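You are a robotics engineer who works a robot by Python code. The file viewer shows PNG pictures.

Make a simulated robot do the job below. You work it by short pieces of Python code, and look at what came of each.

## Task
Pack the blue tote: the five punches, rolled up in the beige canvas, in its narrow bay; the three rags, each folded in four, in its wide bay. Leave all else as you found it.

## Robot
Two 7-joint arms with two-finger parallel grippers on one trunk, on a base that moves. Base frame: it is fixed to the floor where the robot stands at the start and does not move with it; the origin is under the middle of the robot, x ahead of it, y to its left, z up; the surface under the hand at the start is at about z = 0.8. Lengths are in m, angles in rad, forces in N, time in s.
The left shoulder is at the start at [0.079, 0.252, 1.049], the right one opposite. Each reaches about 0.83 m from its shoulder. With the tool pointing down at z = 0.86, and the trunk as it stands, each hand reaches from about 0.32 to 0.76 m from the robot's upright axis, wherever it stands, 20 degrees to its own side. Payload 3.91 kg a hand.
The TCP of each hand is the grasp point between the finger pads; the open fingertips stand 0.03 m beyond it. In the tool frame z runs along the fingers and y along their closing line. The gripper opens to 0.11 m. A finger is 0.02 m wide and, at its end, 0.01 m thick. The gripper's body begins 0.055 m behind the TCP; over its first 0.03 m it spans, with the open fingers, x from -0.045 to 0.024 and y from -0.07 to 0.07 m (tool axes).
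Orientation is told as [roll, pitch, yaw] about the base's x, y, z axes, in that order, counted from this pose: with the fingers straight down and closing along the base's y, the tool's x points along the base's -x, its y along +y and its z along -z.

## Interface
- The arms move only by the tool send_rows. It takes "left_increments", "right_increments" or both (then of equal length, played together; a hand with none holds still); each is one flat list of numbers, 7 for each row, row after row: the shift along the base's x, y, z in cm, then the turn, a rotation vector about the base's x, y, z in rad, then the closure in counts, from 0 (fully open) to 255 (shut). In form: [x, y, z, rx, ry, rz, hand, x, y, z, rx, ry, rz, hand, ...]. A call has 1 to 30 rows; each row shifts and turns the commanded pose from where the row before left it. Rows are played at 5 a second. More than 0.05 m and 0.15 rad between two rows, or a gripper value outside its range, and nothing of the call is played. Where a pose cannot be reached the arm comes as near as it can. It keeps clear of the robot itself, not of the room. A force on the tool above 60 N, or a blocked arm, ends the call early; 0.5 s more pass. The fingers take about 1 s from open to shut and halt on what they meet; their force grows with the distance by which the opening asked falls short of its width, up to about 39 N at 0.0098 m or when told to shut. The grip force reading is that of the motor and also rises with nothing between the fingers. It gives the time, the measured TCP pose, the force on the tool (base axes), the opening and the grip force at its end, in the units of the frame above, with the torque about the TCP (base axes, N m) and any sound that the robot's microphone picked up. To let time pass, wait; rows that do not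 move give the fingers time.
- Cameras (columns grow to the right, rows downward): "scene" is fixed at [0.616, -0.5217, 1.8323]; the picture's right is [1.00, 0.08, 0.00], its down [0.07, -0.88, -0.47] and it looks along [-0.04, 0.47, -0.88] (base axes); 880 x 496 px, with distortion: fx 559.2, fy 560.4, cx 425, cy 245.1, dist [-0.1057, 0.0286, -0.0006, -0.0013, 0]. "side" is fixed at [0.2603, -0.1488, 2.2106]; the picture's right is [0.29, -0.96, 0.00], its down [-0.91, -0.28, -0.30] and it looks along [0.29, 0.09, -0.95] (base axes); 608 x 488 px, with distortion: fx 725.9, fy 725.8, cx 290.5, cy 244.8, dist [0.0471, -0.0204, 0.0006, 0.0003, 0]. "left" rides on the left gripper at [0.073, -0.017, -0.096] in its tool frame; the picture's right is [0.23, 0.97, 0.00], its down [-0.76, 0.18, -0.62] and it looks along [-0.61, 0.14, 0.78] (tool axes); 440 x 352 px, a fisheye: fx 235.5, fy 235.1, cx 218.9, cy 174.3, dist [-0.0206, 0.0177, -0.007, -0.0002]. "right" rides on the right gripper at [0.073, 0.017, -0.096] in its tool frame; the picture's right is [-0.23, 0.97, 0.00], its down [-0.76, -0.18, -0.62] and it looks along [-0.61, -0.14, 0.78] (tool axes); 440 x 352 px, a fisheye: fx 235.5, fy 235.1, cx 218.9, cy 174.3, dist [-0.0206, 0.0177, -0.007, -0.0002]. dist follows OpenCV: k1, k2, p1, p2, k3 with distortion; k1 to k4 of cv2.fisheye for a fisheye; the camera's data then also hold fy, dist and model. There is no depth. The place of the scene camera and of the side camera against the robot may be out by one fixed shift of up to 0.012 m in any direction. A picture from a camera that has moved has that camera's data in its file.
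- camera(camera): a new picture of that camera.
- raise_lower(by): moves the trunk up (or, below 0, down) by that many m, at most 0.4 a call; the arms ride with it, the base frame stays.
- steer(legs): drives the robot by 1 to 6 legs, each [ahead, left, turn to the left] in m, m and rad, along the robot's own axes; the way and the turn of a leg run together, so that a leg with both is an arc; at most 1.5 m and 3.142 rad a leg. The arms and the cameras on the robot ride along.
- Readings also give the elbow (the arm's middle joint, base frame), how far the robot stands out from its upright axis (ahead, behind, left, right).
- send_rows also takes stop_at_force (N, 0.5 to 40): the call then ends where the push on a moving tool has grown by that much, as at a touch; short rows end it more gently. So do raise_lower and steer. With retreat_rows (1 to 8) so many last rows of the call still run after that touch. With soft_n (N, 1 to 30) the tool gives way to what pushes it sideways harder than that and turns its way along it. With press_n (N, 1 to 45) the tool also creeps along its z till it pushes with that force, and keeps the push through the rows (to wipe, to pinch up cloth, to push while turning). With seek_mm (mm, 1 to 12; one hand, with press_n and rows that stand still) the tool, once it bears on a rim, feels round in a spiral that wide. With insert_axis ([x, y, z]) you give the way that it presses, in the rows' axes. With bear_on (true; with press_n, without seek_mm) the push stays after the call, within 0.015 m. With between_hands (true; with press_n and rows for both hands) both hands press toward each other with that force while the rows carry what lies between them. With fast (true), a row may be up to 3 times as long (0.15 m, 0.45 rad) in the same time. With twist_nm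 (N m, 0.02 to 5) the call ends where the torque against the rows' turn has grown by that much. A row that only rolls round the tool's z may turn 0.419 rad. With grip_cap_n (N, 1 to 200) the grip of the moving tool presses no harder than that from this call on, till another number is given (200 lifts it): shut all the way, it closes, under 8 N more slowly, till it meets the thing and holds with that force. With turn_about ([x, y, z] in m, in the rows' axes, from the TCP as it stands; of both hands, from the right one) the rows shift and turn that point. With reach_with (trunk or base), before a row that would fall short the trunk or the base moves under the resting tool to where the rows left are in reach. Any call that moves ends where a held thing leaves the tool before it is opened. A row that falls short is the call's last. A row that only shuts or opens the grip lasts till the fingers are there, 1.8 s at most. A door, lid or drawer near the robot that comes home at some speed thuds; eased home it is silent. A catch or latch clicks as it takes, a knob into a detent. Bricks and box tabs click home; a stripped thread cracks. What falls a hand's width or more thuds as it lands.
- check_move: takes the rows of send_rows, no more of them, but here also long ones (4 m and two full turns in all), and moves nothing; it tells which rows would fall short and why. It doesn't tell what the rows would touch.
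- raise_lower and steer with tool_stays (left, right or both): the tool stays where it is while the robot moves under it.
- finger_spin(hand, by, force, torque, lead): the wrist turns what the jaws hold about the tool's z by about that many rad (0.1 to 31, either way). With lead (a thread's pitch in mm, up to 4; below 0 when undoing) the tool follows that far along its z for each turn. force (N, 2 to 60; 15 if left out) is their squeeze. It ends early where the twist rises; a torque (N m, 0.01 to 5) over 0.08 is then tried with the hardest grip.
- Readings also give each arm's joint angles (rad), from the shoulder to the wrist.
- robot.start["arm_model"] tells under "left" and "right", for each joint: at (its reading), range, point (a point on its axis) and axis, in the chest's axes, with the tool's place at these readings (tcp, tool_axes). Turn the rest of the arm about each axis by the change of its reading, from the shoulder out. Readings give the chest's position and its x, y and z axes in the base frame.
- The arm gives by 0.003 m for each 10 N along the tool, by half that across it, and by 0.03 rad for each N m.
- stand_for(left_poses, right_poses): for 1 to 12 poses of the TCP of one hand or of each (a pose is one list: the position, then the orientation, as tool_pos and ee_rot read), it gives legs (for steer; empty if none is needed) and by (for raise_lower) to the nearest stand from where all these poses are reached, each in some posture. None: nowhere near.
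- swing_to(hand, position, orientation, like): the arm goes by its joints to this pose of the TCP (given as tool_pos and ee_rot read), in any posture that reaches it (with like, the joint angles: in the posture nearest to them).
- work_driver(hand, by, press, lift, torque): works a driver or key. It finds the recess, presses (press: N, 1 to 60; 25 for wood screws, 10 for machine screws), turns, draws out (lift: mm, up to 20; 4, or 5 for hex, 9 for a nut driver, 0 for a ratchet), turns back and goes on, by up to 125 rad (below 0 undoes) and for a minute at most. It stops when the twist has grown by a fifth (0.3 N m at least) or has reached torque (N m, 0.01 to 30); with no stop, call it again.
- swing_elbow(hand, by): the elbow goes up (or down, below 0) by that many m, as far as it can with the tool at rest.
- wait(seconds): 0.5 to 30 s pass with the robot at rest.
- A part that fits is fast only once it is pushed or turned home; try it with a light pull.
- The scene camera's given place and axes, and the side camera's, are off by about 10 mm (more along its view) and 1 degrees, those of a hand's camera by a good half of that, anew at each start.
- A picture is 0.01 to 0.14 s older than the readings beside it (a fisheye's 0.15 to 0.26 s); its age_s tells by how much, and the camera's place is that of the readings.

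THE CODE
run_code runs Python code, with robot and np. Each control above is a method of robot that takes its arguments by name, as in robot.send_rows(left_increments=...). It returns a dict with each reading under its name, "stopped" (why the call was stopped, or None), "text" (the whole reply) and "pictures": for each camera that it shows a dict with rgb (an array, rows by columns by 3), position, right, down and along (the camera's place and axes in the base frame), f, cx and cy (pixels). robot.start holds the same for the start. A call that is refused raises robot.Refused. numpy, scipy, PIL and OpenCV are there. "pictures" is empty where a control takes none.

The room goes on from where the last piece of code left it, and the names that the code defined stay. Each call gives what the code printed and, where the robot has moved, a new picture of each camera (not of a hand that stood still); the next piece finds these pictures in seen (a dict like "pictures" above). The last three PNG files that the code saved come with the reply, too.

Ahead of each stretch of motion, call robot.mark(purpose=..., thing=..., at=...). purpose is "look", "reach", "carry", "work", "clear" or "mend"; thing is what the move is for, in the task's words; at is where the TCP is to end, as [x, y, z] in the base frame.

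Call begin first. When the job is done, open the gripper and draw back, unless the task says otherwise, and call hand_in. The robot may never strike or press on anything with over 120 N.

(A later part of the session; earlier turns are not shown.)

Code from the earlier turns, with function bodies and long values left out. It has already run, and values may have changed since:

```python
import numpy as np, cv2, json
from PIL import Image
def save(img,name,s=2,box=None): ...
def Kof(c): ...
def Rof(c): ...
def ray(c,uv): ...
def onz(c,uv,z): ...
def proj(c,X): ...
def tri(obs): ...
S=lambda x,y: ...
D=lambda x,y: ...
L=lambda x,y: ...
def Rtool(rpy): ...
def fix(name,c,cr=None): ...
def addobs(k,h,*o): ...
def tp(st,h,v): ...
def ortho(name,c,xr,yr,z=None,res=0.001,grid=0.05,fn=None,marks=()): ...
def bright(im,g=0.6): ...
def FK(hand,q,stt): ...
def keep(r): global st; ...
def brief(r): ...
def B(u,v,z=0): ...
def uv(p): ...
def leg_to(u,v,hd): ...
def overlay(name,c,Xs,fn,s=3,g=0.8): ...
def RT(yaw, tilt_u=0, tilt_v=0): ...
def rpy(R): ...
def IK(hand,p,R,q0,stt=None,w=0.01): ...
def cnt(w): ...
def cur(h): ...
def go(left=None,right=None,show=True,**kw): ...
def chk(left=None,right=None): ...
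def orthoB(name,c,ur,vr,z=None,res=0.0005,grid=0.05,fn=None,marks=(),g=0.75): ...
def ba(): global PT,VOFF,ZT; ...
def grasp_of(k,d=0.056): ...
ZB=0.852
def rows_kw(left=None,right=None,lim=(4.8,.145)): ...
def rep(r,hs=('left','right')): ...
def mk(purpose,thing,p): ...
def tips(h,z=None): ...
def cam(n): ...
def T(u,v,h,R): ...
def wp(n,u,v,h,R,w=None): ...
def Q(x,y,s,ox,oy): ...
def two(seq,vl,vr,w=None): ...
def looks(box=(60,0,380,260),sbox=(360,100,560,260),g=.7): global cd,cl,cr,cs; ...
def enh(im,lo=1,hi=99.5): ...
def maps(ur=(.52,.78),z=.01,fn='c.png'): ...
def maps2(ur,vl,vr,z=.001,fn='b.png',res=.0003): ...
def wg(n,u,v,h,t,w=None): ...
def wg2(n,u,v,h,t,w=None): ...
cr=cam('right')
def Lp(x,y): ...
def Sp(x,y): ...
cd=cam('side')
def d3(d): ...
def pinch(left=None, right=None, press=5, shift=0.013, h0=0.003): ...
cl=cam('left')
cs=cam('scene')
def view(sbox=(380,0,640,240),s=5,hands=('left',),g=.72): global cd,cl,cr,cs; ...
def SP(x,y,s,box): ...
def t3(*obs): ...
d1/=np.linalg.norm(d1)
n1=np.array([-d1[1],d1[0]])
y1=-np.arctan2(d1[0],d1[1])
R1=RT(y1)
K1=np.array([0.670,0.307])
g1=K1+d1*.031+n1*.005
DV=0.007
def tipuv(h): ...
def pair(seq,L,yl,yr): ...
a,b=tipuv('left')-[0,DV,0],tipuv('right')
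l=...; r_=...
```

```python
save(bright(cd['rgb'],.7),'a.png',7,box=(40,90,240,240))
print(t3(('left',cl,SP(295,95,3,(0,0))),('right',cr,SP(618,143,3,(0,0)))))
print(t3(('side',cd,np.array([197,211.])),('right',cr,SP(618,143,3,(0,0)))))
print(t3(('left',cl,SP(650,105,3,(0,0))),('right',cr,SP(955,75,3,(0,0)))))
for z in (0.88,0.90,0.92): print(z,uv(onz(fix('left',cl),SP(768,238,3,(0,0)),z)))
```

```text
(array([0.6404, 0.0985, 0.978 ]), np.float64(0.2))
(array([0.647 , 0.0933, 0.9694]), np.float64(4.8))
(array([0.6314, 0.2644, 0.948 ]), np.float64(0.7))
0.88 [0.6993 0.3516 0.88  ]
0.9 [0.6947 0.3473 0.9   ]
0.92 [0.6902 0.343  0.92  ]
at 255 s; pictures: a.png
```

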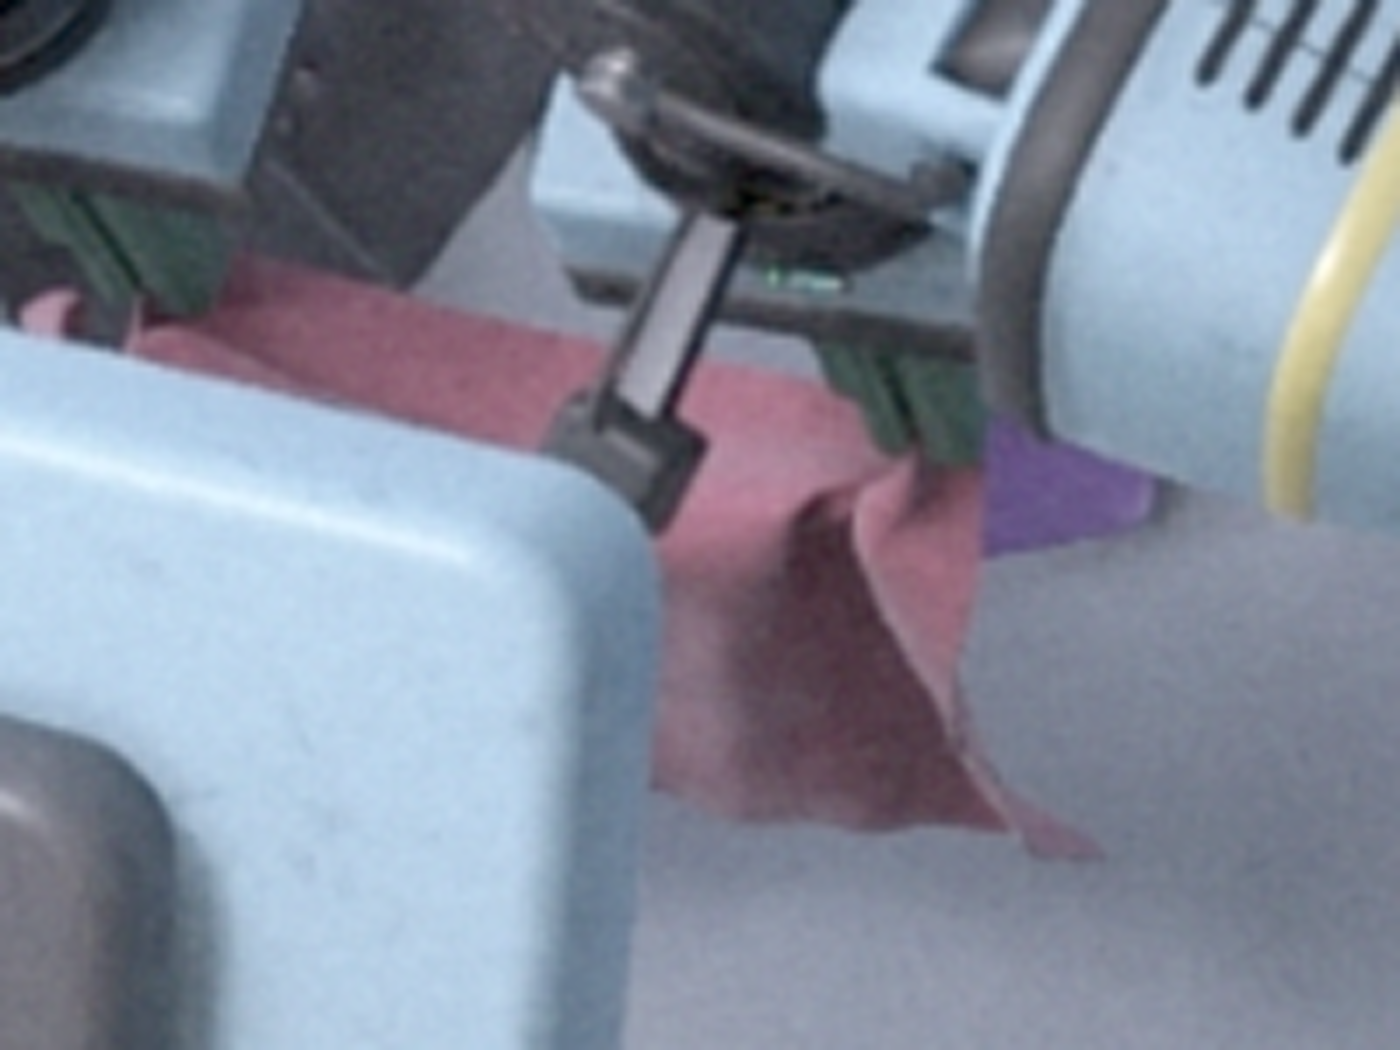

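```python
LP=0.174
def both(seq,L=None):
    return pair([(n,c,(0,1,0),1) for n,c in seq],L or LP,(0,0),(0,0))
l,r_=both([(5,(0.745,0.185,0.285)),(3,(0.705,0.185,0.235)),(3,(0.63,0.185,0.165)),(5,(0.53,0.185,0.095))])
chk(l,r_)
mk('work','the pink rag',r_[-1][1])
r=go(l,r_)
view(hands=('left','right'),sbox=(330,30,640,260),s=4)
```

```text
every row is in reach
t 260.7 stopped: None
  left uvz [0.5306 0.28   0.9769] rpy [-0.004, 0.0, 0.094] w 0.0023 gf 38.8 F [0.1, -0.1, -0.3] T [0.01, 0.0, 0.03] q [2.016, 0.382, -2.025, 2.33, -1.684, 1.161, -1.227]
  right uvz [0.5303 0.0979 0.9766] rpy [-0.002, 0.004, 0.098] w 0.0029 gf 9.7 F [0.0, 0.1, 0.5] T [0.0, 0.01, 0.01] q [1.768, 0.562, -1.81, 2.384, -1.773, 1.417, -1.293]
at 261 s; pictures: scene, right, left, side, c.png, a.png, b.png
```

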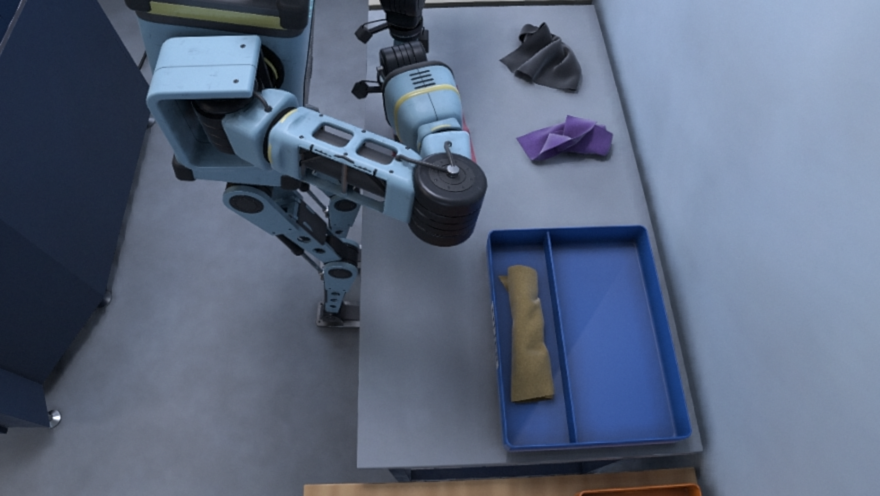

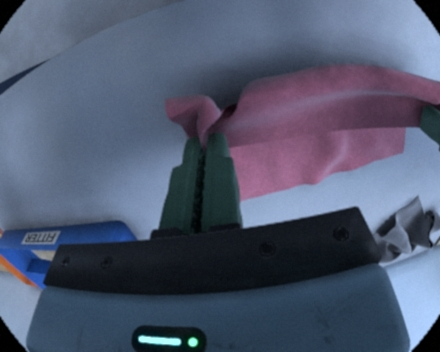

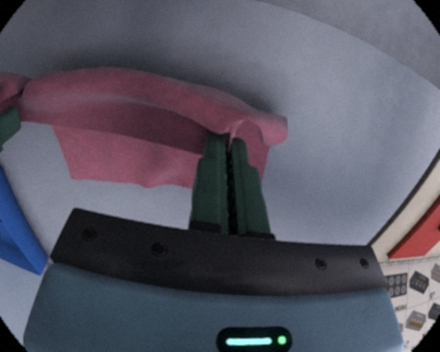

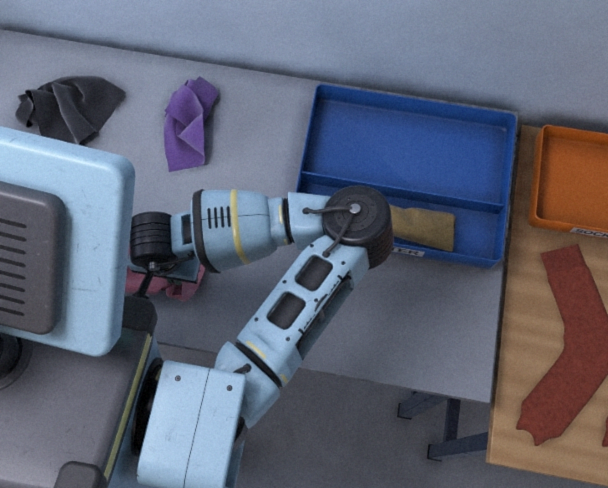

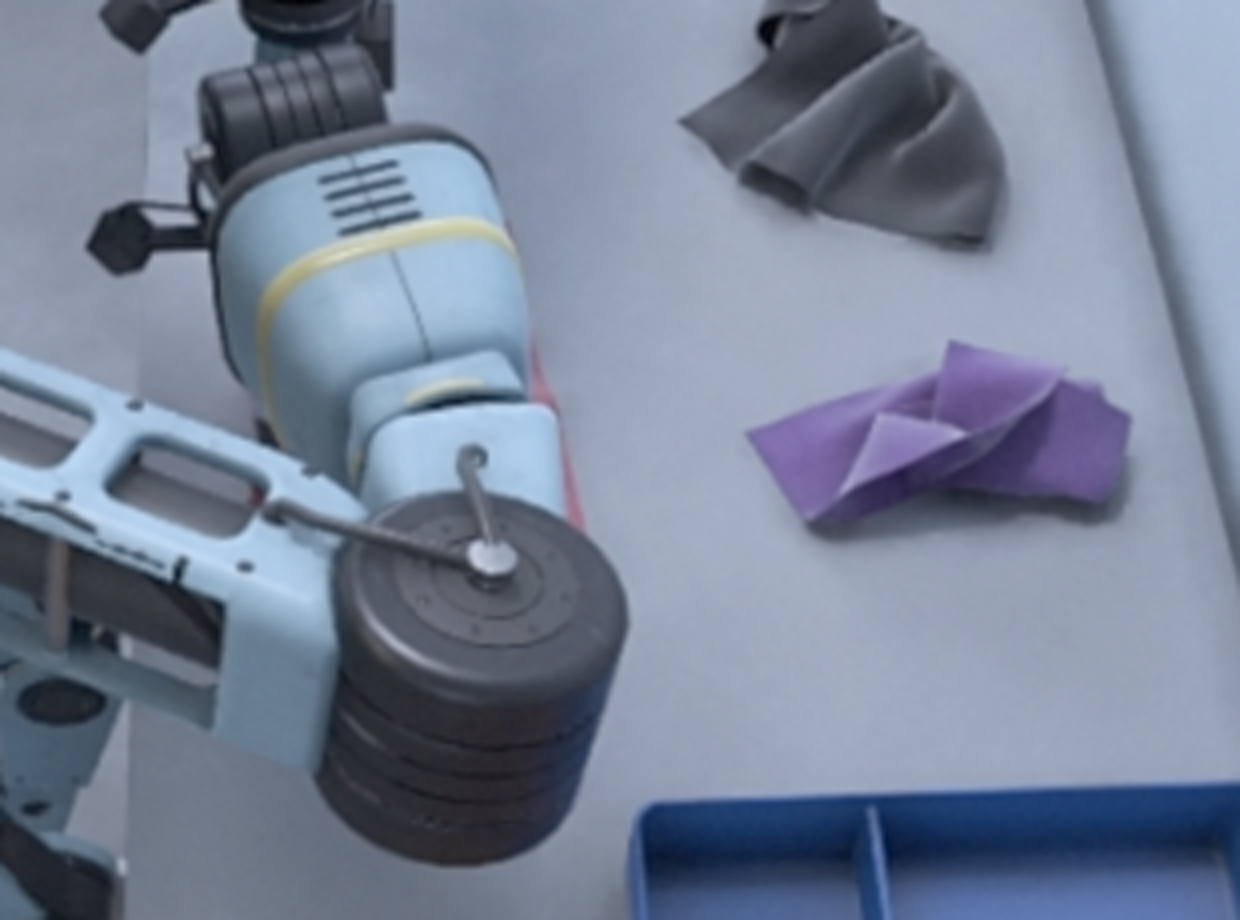

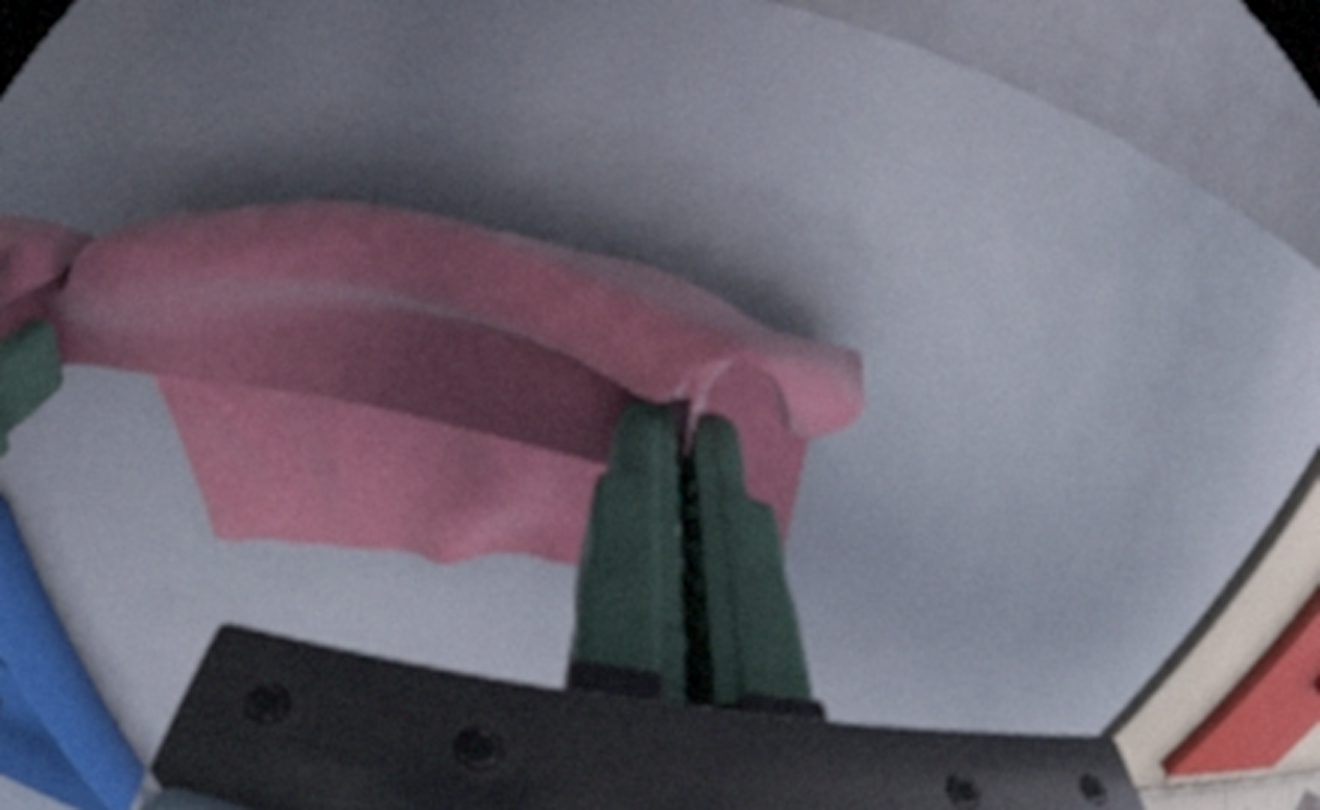

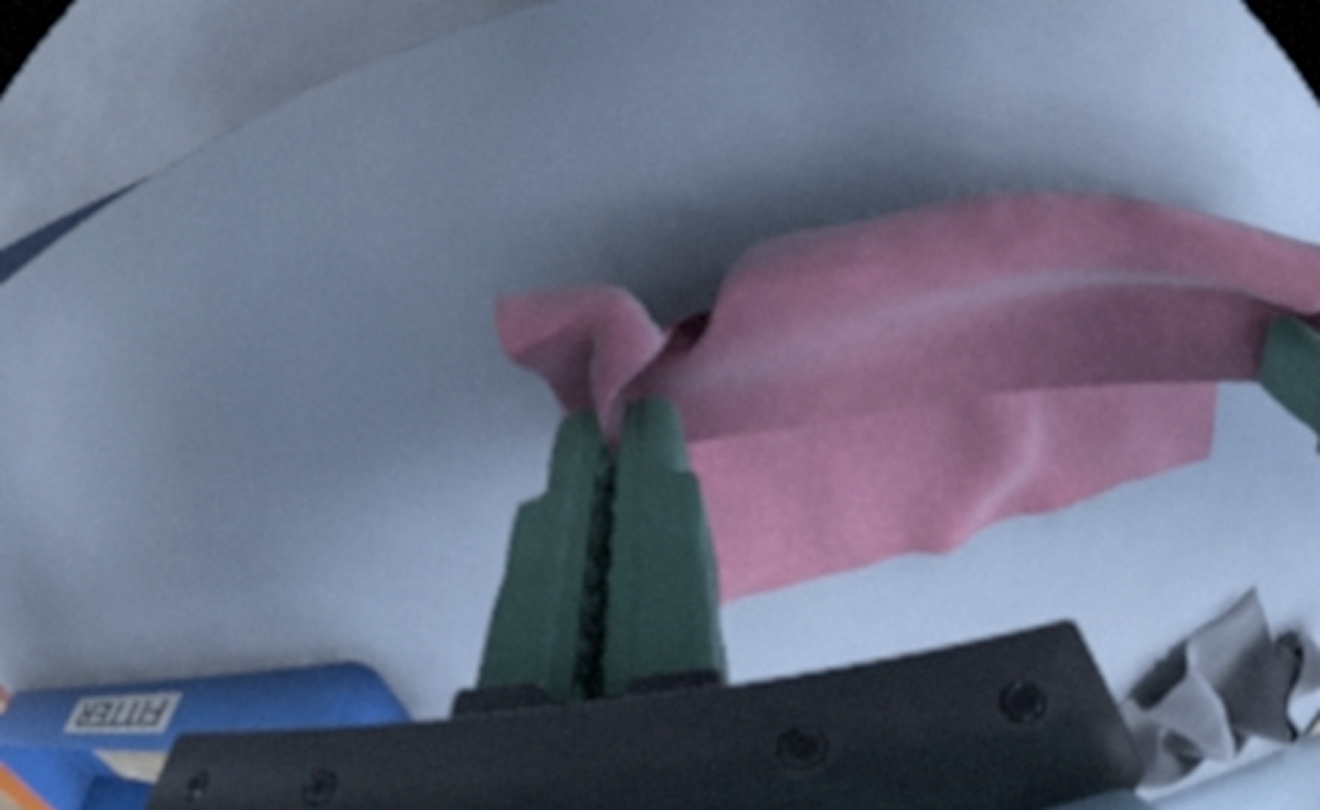

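```python
def bmap(ur,vr,z=ZB,res=0.0004,fn='a.png',names=('left','right'),marks=()):
    C={'left':cl,'right':cr,'scene':cs,'side':cd}
    ims=[orthoB(n,C[n],ur,vr,z=(z if n in('left','right') else z-.003),res=res,grid=0.02,marks=marks) for n in names]
    Image.fromarray(np.vstack(ims)).save(fn)
bmap((0.50,0.72),(0.0,0.38),res=0.00035)
print('right far',uv(onz(fix('left',cl),SP(218,539,3,(0,0)),ZB)),'left far',uv(onz(fix('right',cr),SP(1209,459,3,(0,0)),ZB)))
```

```text
right far [0.6809 0.0933 0.852 ] left far [0.6423 0.3419 0.852 ]
at 261 s; pictures: a.png
```

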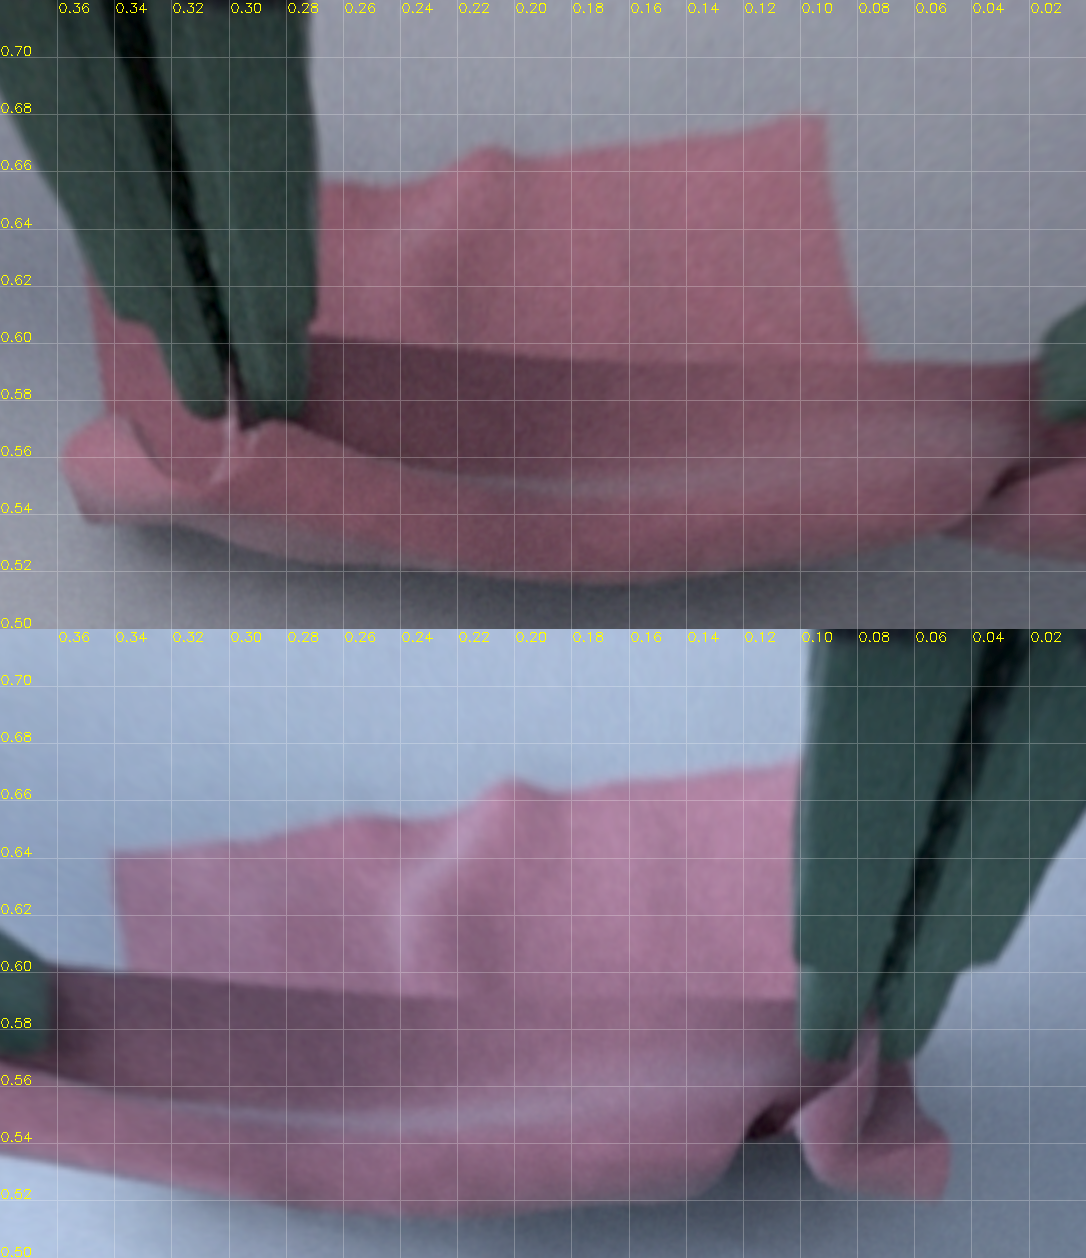

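```python
ya=0.148; e=(-np.sin(ya),np.cos(ya),0)
l,r_=pair([(3,(0.575,0.200,0.098),(-.08,1,0),.55),(3,(0.622,0.213,0.068),e,1),(3,(0.648,0.219,0.028),e,1)],0.173,(0,ya),(0,ya))
mk('work','the pink rag',r_[-1][1])
r=go(l,r_)
view(hands=('left','right'),sbox=(330,30,640,260),s=4)
bmap((0.48,0.74),(0.03,0.41),res=0.00035,fn='c.png')
```

```text
t 263.0 stopped: None
  left uvz [0.6352 0.3116 0.9103] rpy [0.005, -0.002, 0.253] w 0.0023 gf 39.1 F [0.0, 0.3, -0.2] T [-0.05, 0.0, -0.01] q [1.885, 0.452, -2.114, 1.976, -1.705, 1.082, -1.457]
  right uvz [0.6606 0.1336 0.9102] rpy [0.004, -0.003, 0.251] w 0.0029 gf 10.2 F [0.0, 0.2, 0.3] T [-0.02, 0.01, 0.0] q [1.672, 0.415, -1.841, 1.833, -1.773, 1.29, -1.827]
at 263 s; pictures: scene, right, left, side, a.png, b.png, c.png
```

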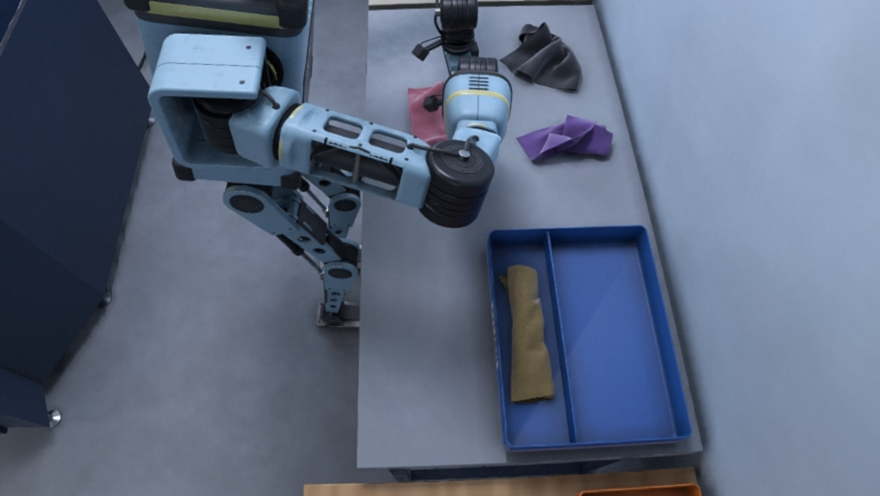

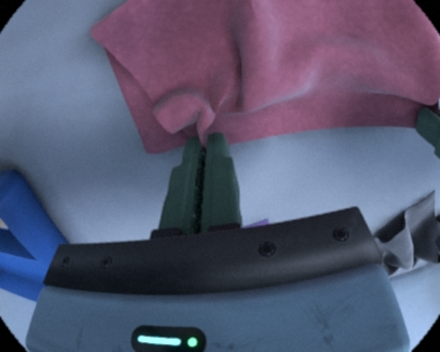

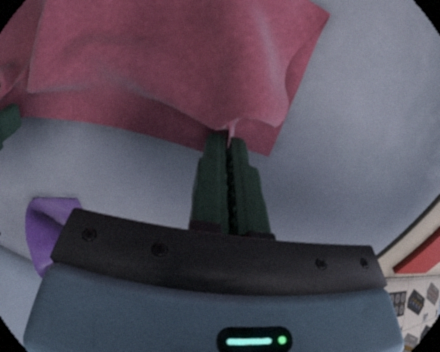

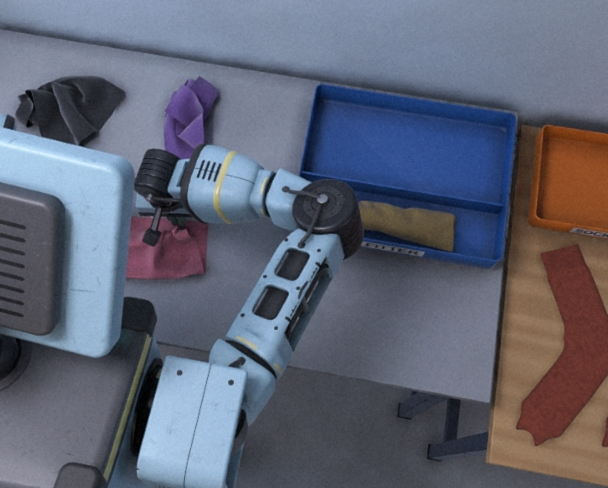

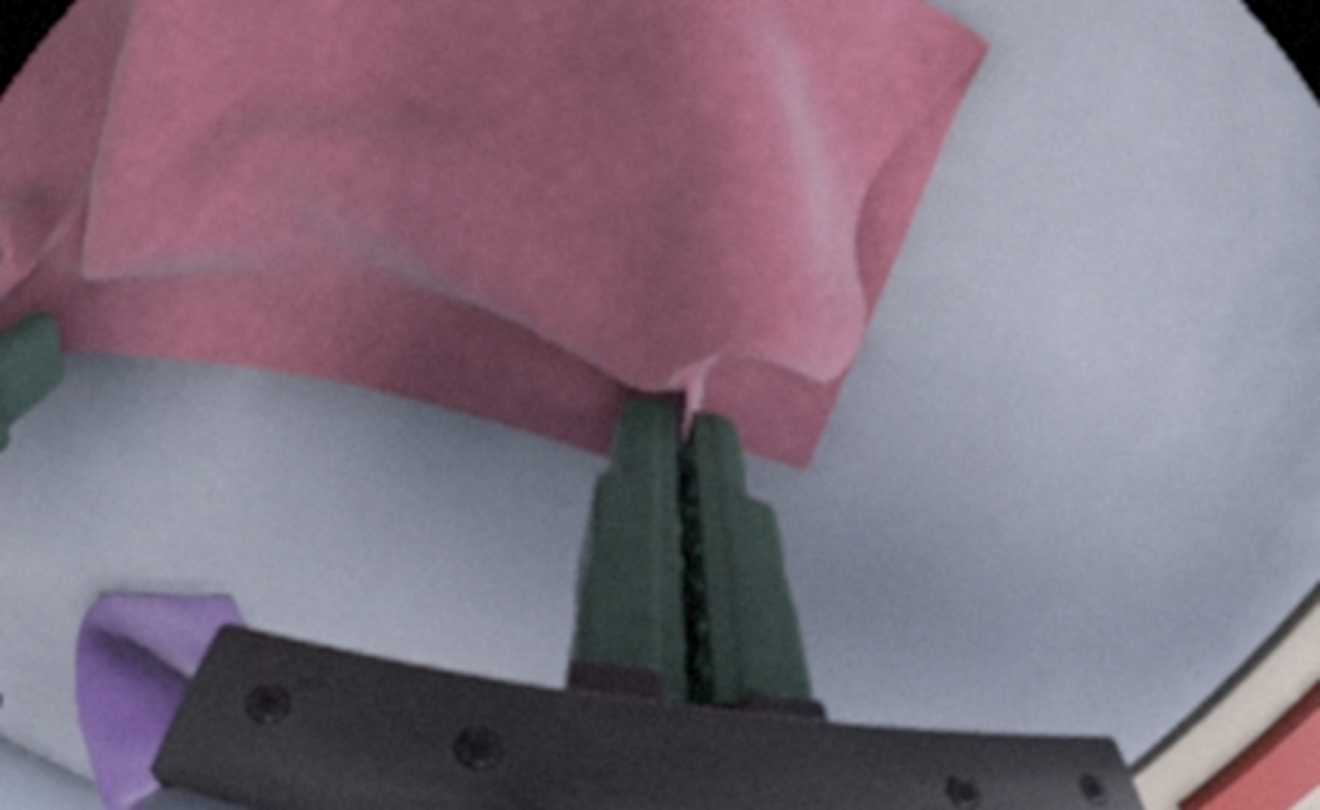

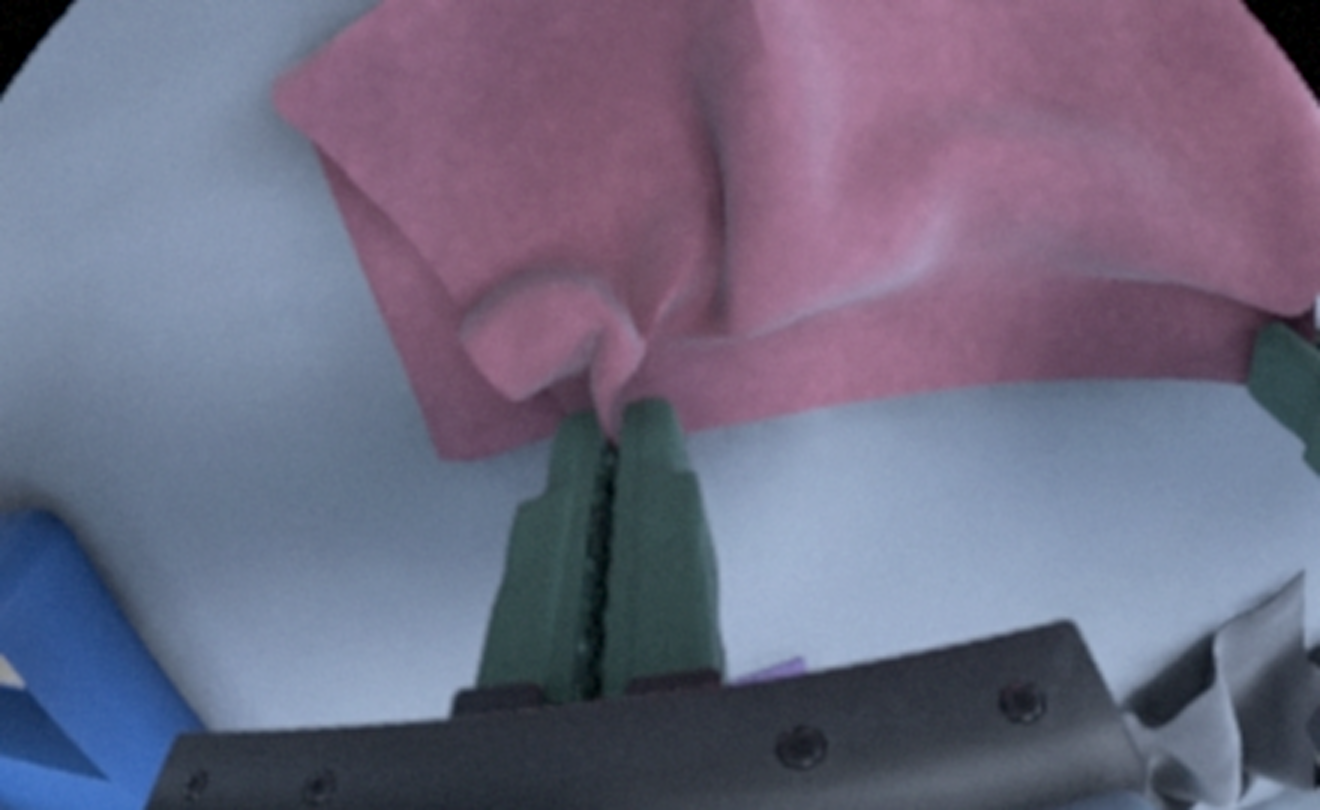

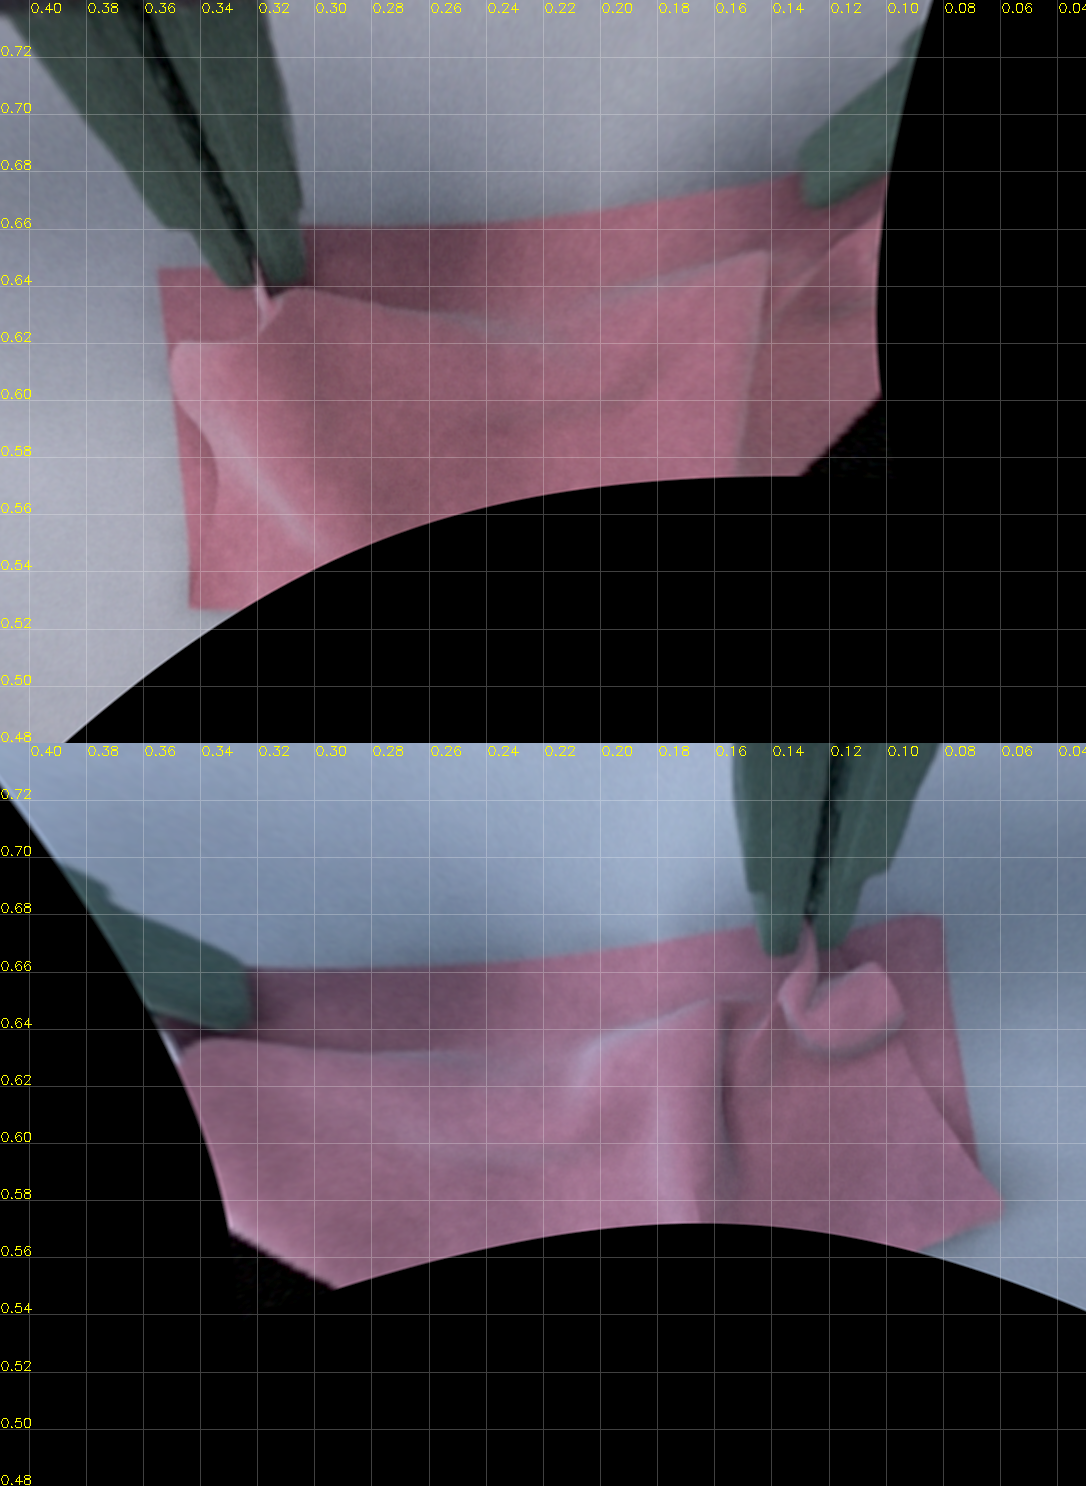

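```python
Ra=RT(0.13); e2=np.array([-np.sin(.13),np.cos(.13)])
pl=np.array([0.648,0.314]);pr=np.array([0.670,0.134])
r=go([wp(3,*pl,0.0045,Ra)],[wp(3,*pr,0.0055,Ra)])
mk('clear','the pink rag',T(*(pr-e2*.022),0.10,Ra))
r=go([wp(4,*(pl+e2*.016),0.0045,Ra,0.036),wp(1,*(pl+e2*.017),0.006,Ra,0.038),wp(4,*(pl+e2*.02),0.09,Ra,0.05)],
     [wp(4,*(pr-e2*.021),0.0055,Ra,0.046),wp(1,*(pr-e2*.022),0.007,Ra,0.048),wp(4,*(pr-e2*.022),0.09,Ra,0.05)])
view(hands=('left','right'),sbox=(330,30,640,260),s=4)
bmap((0.48,0.74),(0.03,0.41),res=0.00035,fn='c.png')
```

```text
t 264.7 stopped: None
  left uvz [0.6471 0.3138 0.8867] rpy [0.002, -0.007, 0.23] w 0.0023 gf 39.0 F [0.0, 0.0, -0.2] T [-0.02, 0.03, 0.0] q [1.838, 0.44, -2.131, 1.909, -1.737, 1.051, -1.511]
  right uvz [0.6706 0.1342 0.8874] rpy [-0.002, 0.0, 0.231] w 0.0029 gf 9.2 F [0.0, -0.2, 0.5] T [0.02, 0.02, 0.0] q [1.634, 0.393, -1.857, 1.761, -1.796, 1.264, -1.843]
t 267.0 stopped: None
  left uvz [0.6448 0.3337 0.9716] rpy [-0.003, 0.005, 0.23] w 0.0497 gf 0.0 F [-0.1, 0.1, -0.1] T [-0.02, 0.0, 0.0] q [2.011, 0.555, -2.063, 2.035, -1.567, 1.15, -1.583]
  right uvz [0.6724 0.1124 0.9721] rpy [0.002, 0.008, 0.232] w 0.0491 gf 0.1 F [0.0, 0.1, 0.4] T [-0.02, 0.01, 0.01] q [1.782, 0.49, -1.78, 1.88, -1.642, 1.37, -1.871]
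at 267 s; pictures: scene, right, left, side, a.png, b.png, c.png
```

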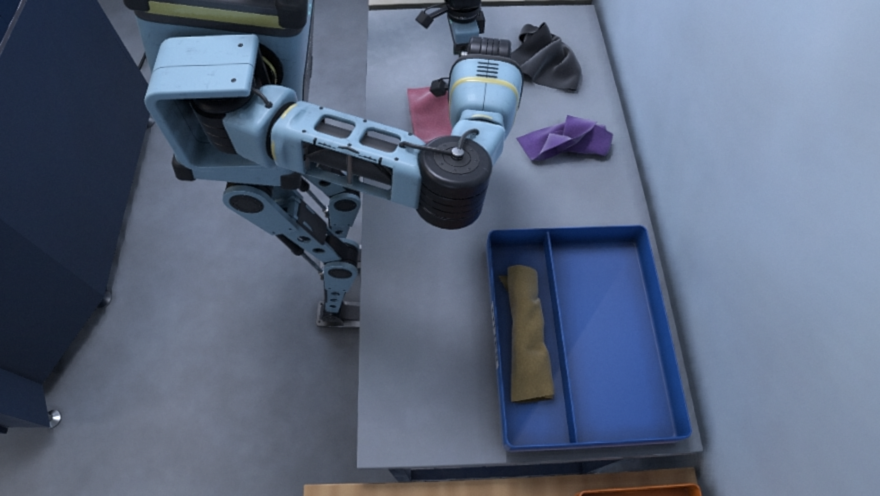

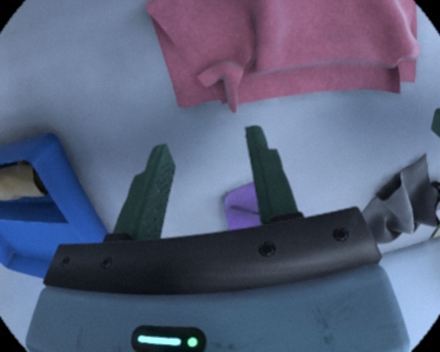

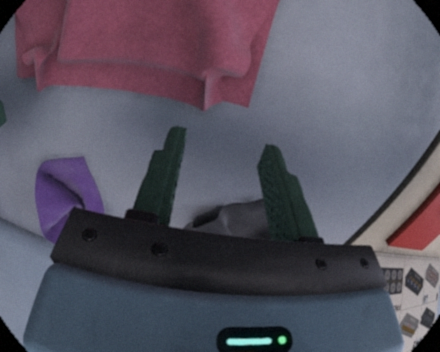

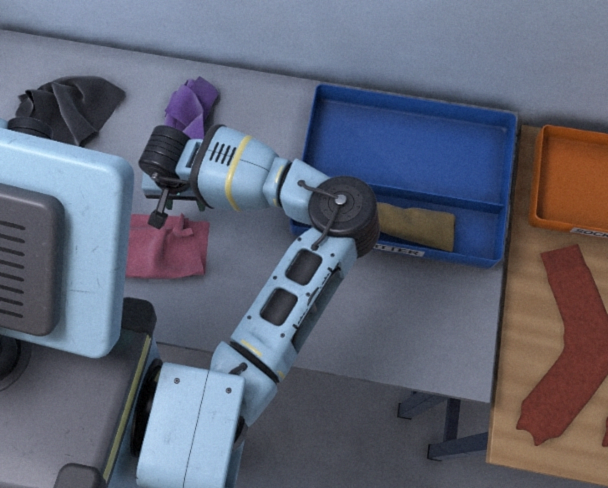

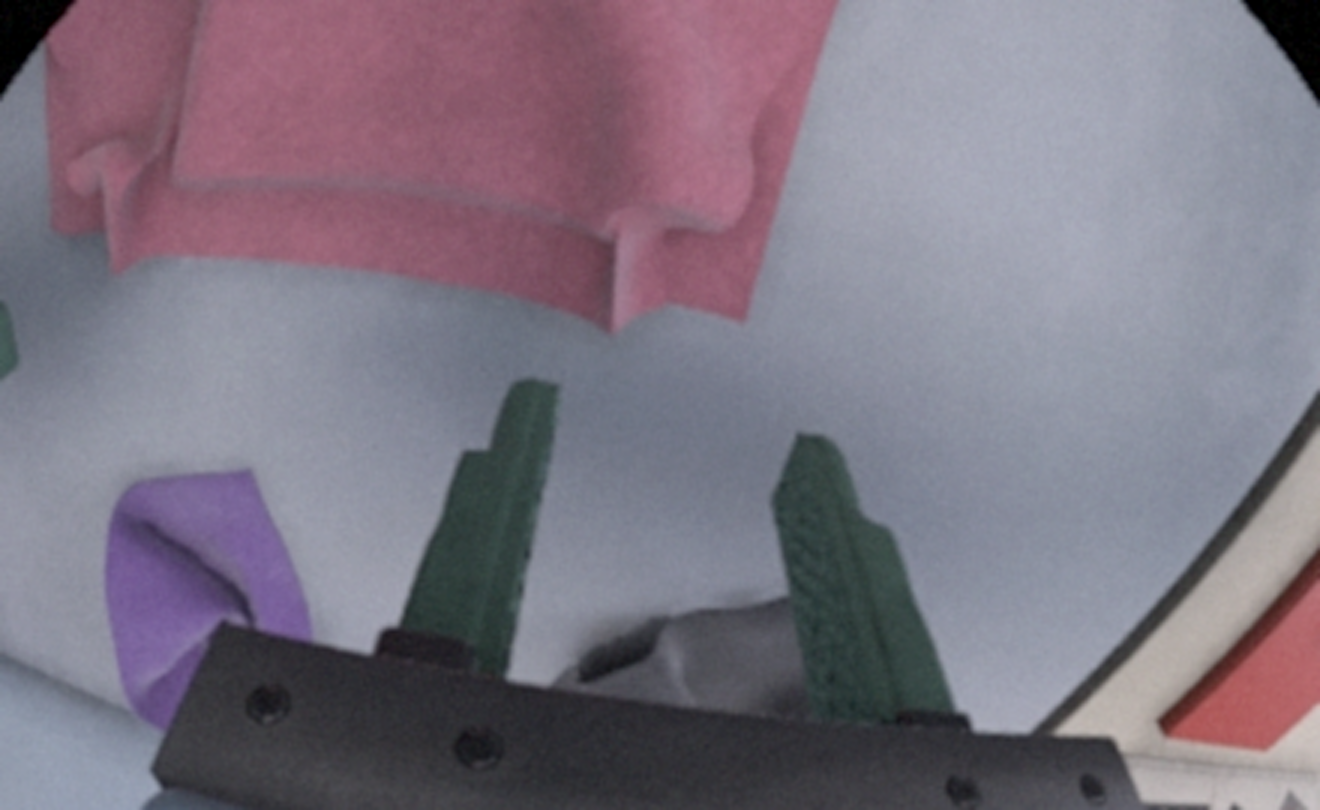

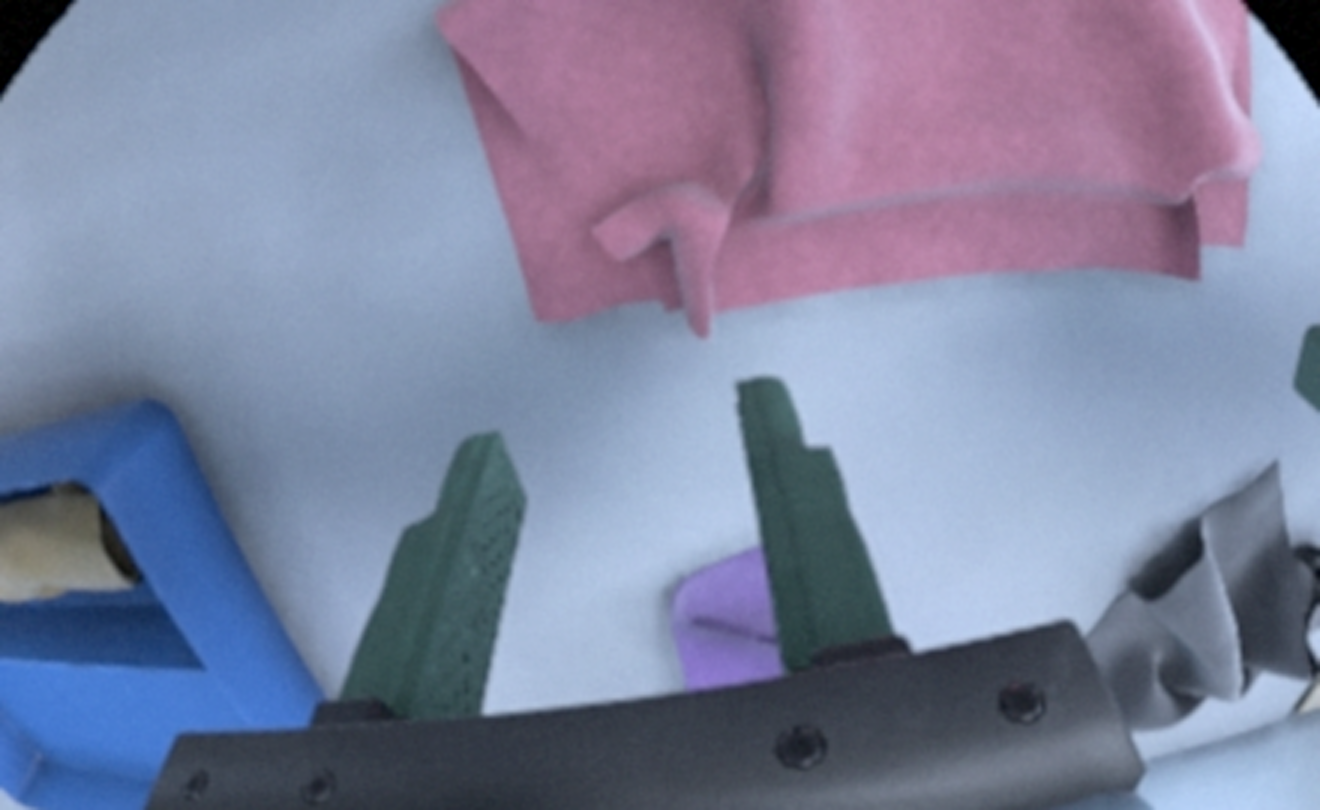

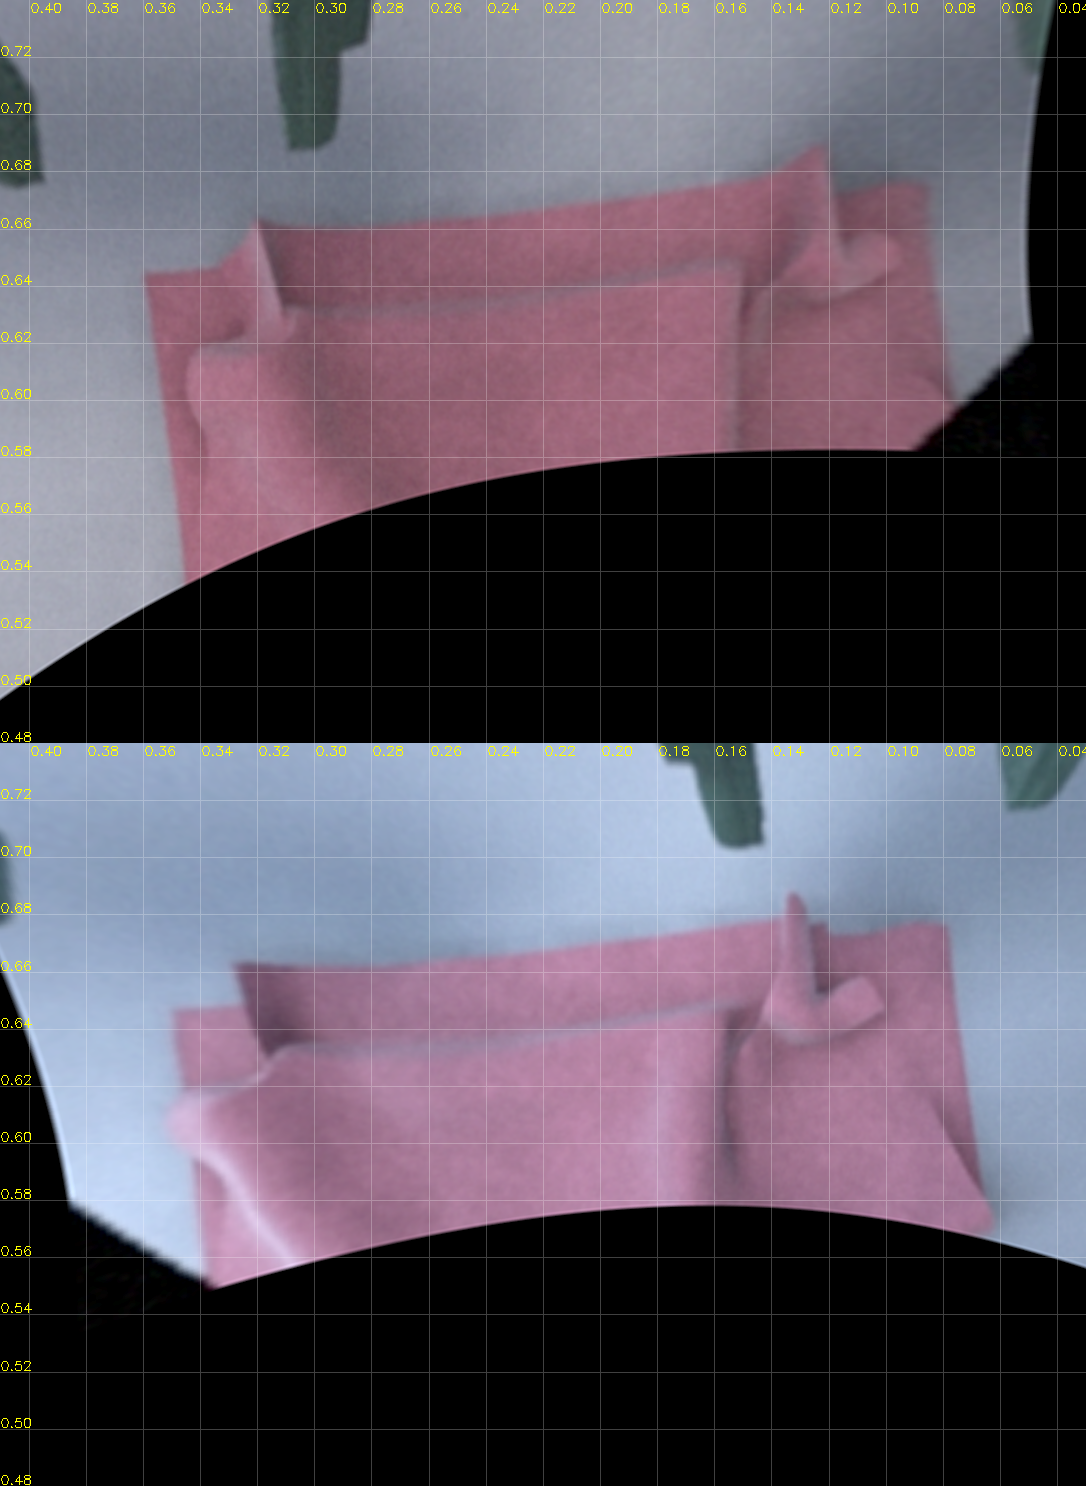

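```python
z0=(0,0)
print('L apex',t3(('left',cl,SP(615,333,3,z0)),('right',cr,SP(1199,279,3,z0))))
print('R apex',t3(('left',cl,SP(118,272,3,z0)),('right',cr,SP(705,337,3,z0))))
print('L bot corner',t3(('left',cl,SP(747,322,3,z0)),('right',cr,SP(1244,246,3,z0))))
print('R bot corner',t3(('left',cl,SP(54,234,3,z0)),('right',cr,SP(537,322,3,z0))))
print('ridge',t3(('left',cl,SP(175,183,3,z0)),('right',cr,SP(768,215,3,z0))))
print('R foot',uv(onz(fix('right',cr),SP(665,311,3,z0),ZB+.003)))
print('L foot',uv(onz(fix('left',cl),SP(668,305,3,z0),ZB+.003)))
save(bright(cl['rgb'],.7),'a.png',10,box=(170,40,280,130))
save(bright(cr['rgb'],.7),'b.png',10,box=(165,40,275,130))
save(bright(cd['rgb'],.7),'c.png',10,box=(115,195,225,290))
```

```text
L apex (array([0.6599, 0.3207, 0.8595]), np.float64(0.4))
R apex (array([0.6832, 0.133 , 0.8615]), np.float64(0.1))
L bot corner (array([0.649 , 0.3642, 0.8382]), np.float64(0.4))
R bot corner (array([0.6819, 0.0763, 0.8406]), np.float64(0.9))
ridge (array([0.6465, 0.1549, 0.8555]), np.float64(0.6))
R foot [0.6759 0.121  0.855 ]
L foot [0.6464 0.3338 0.855 ]
at 267 s; pictures: a.png, b.png, c.png
```

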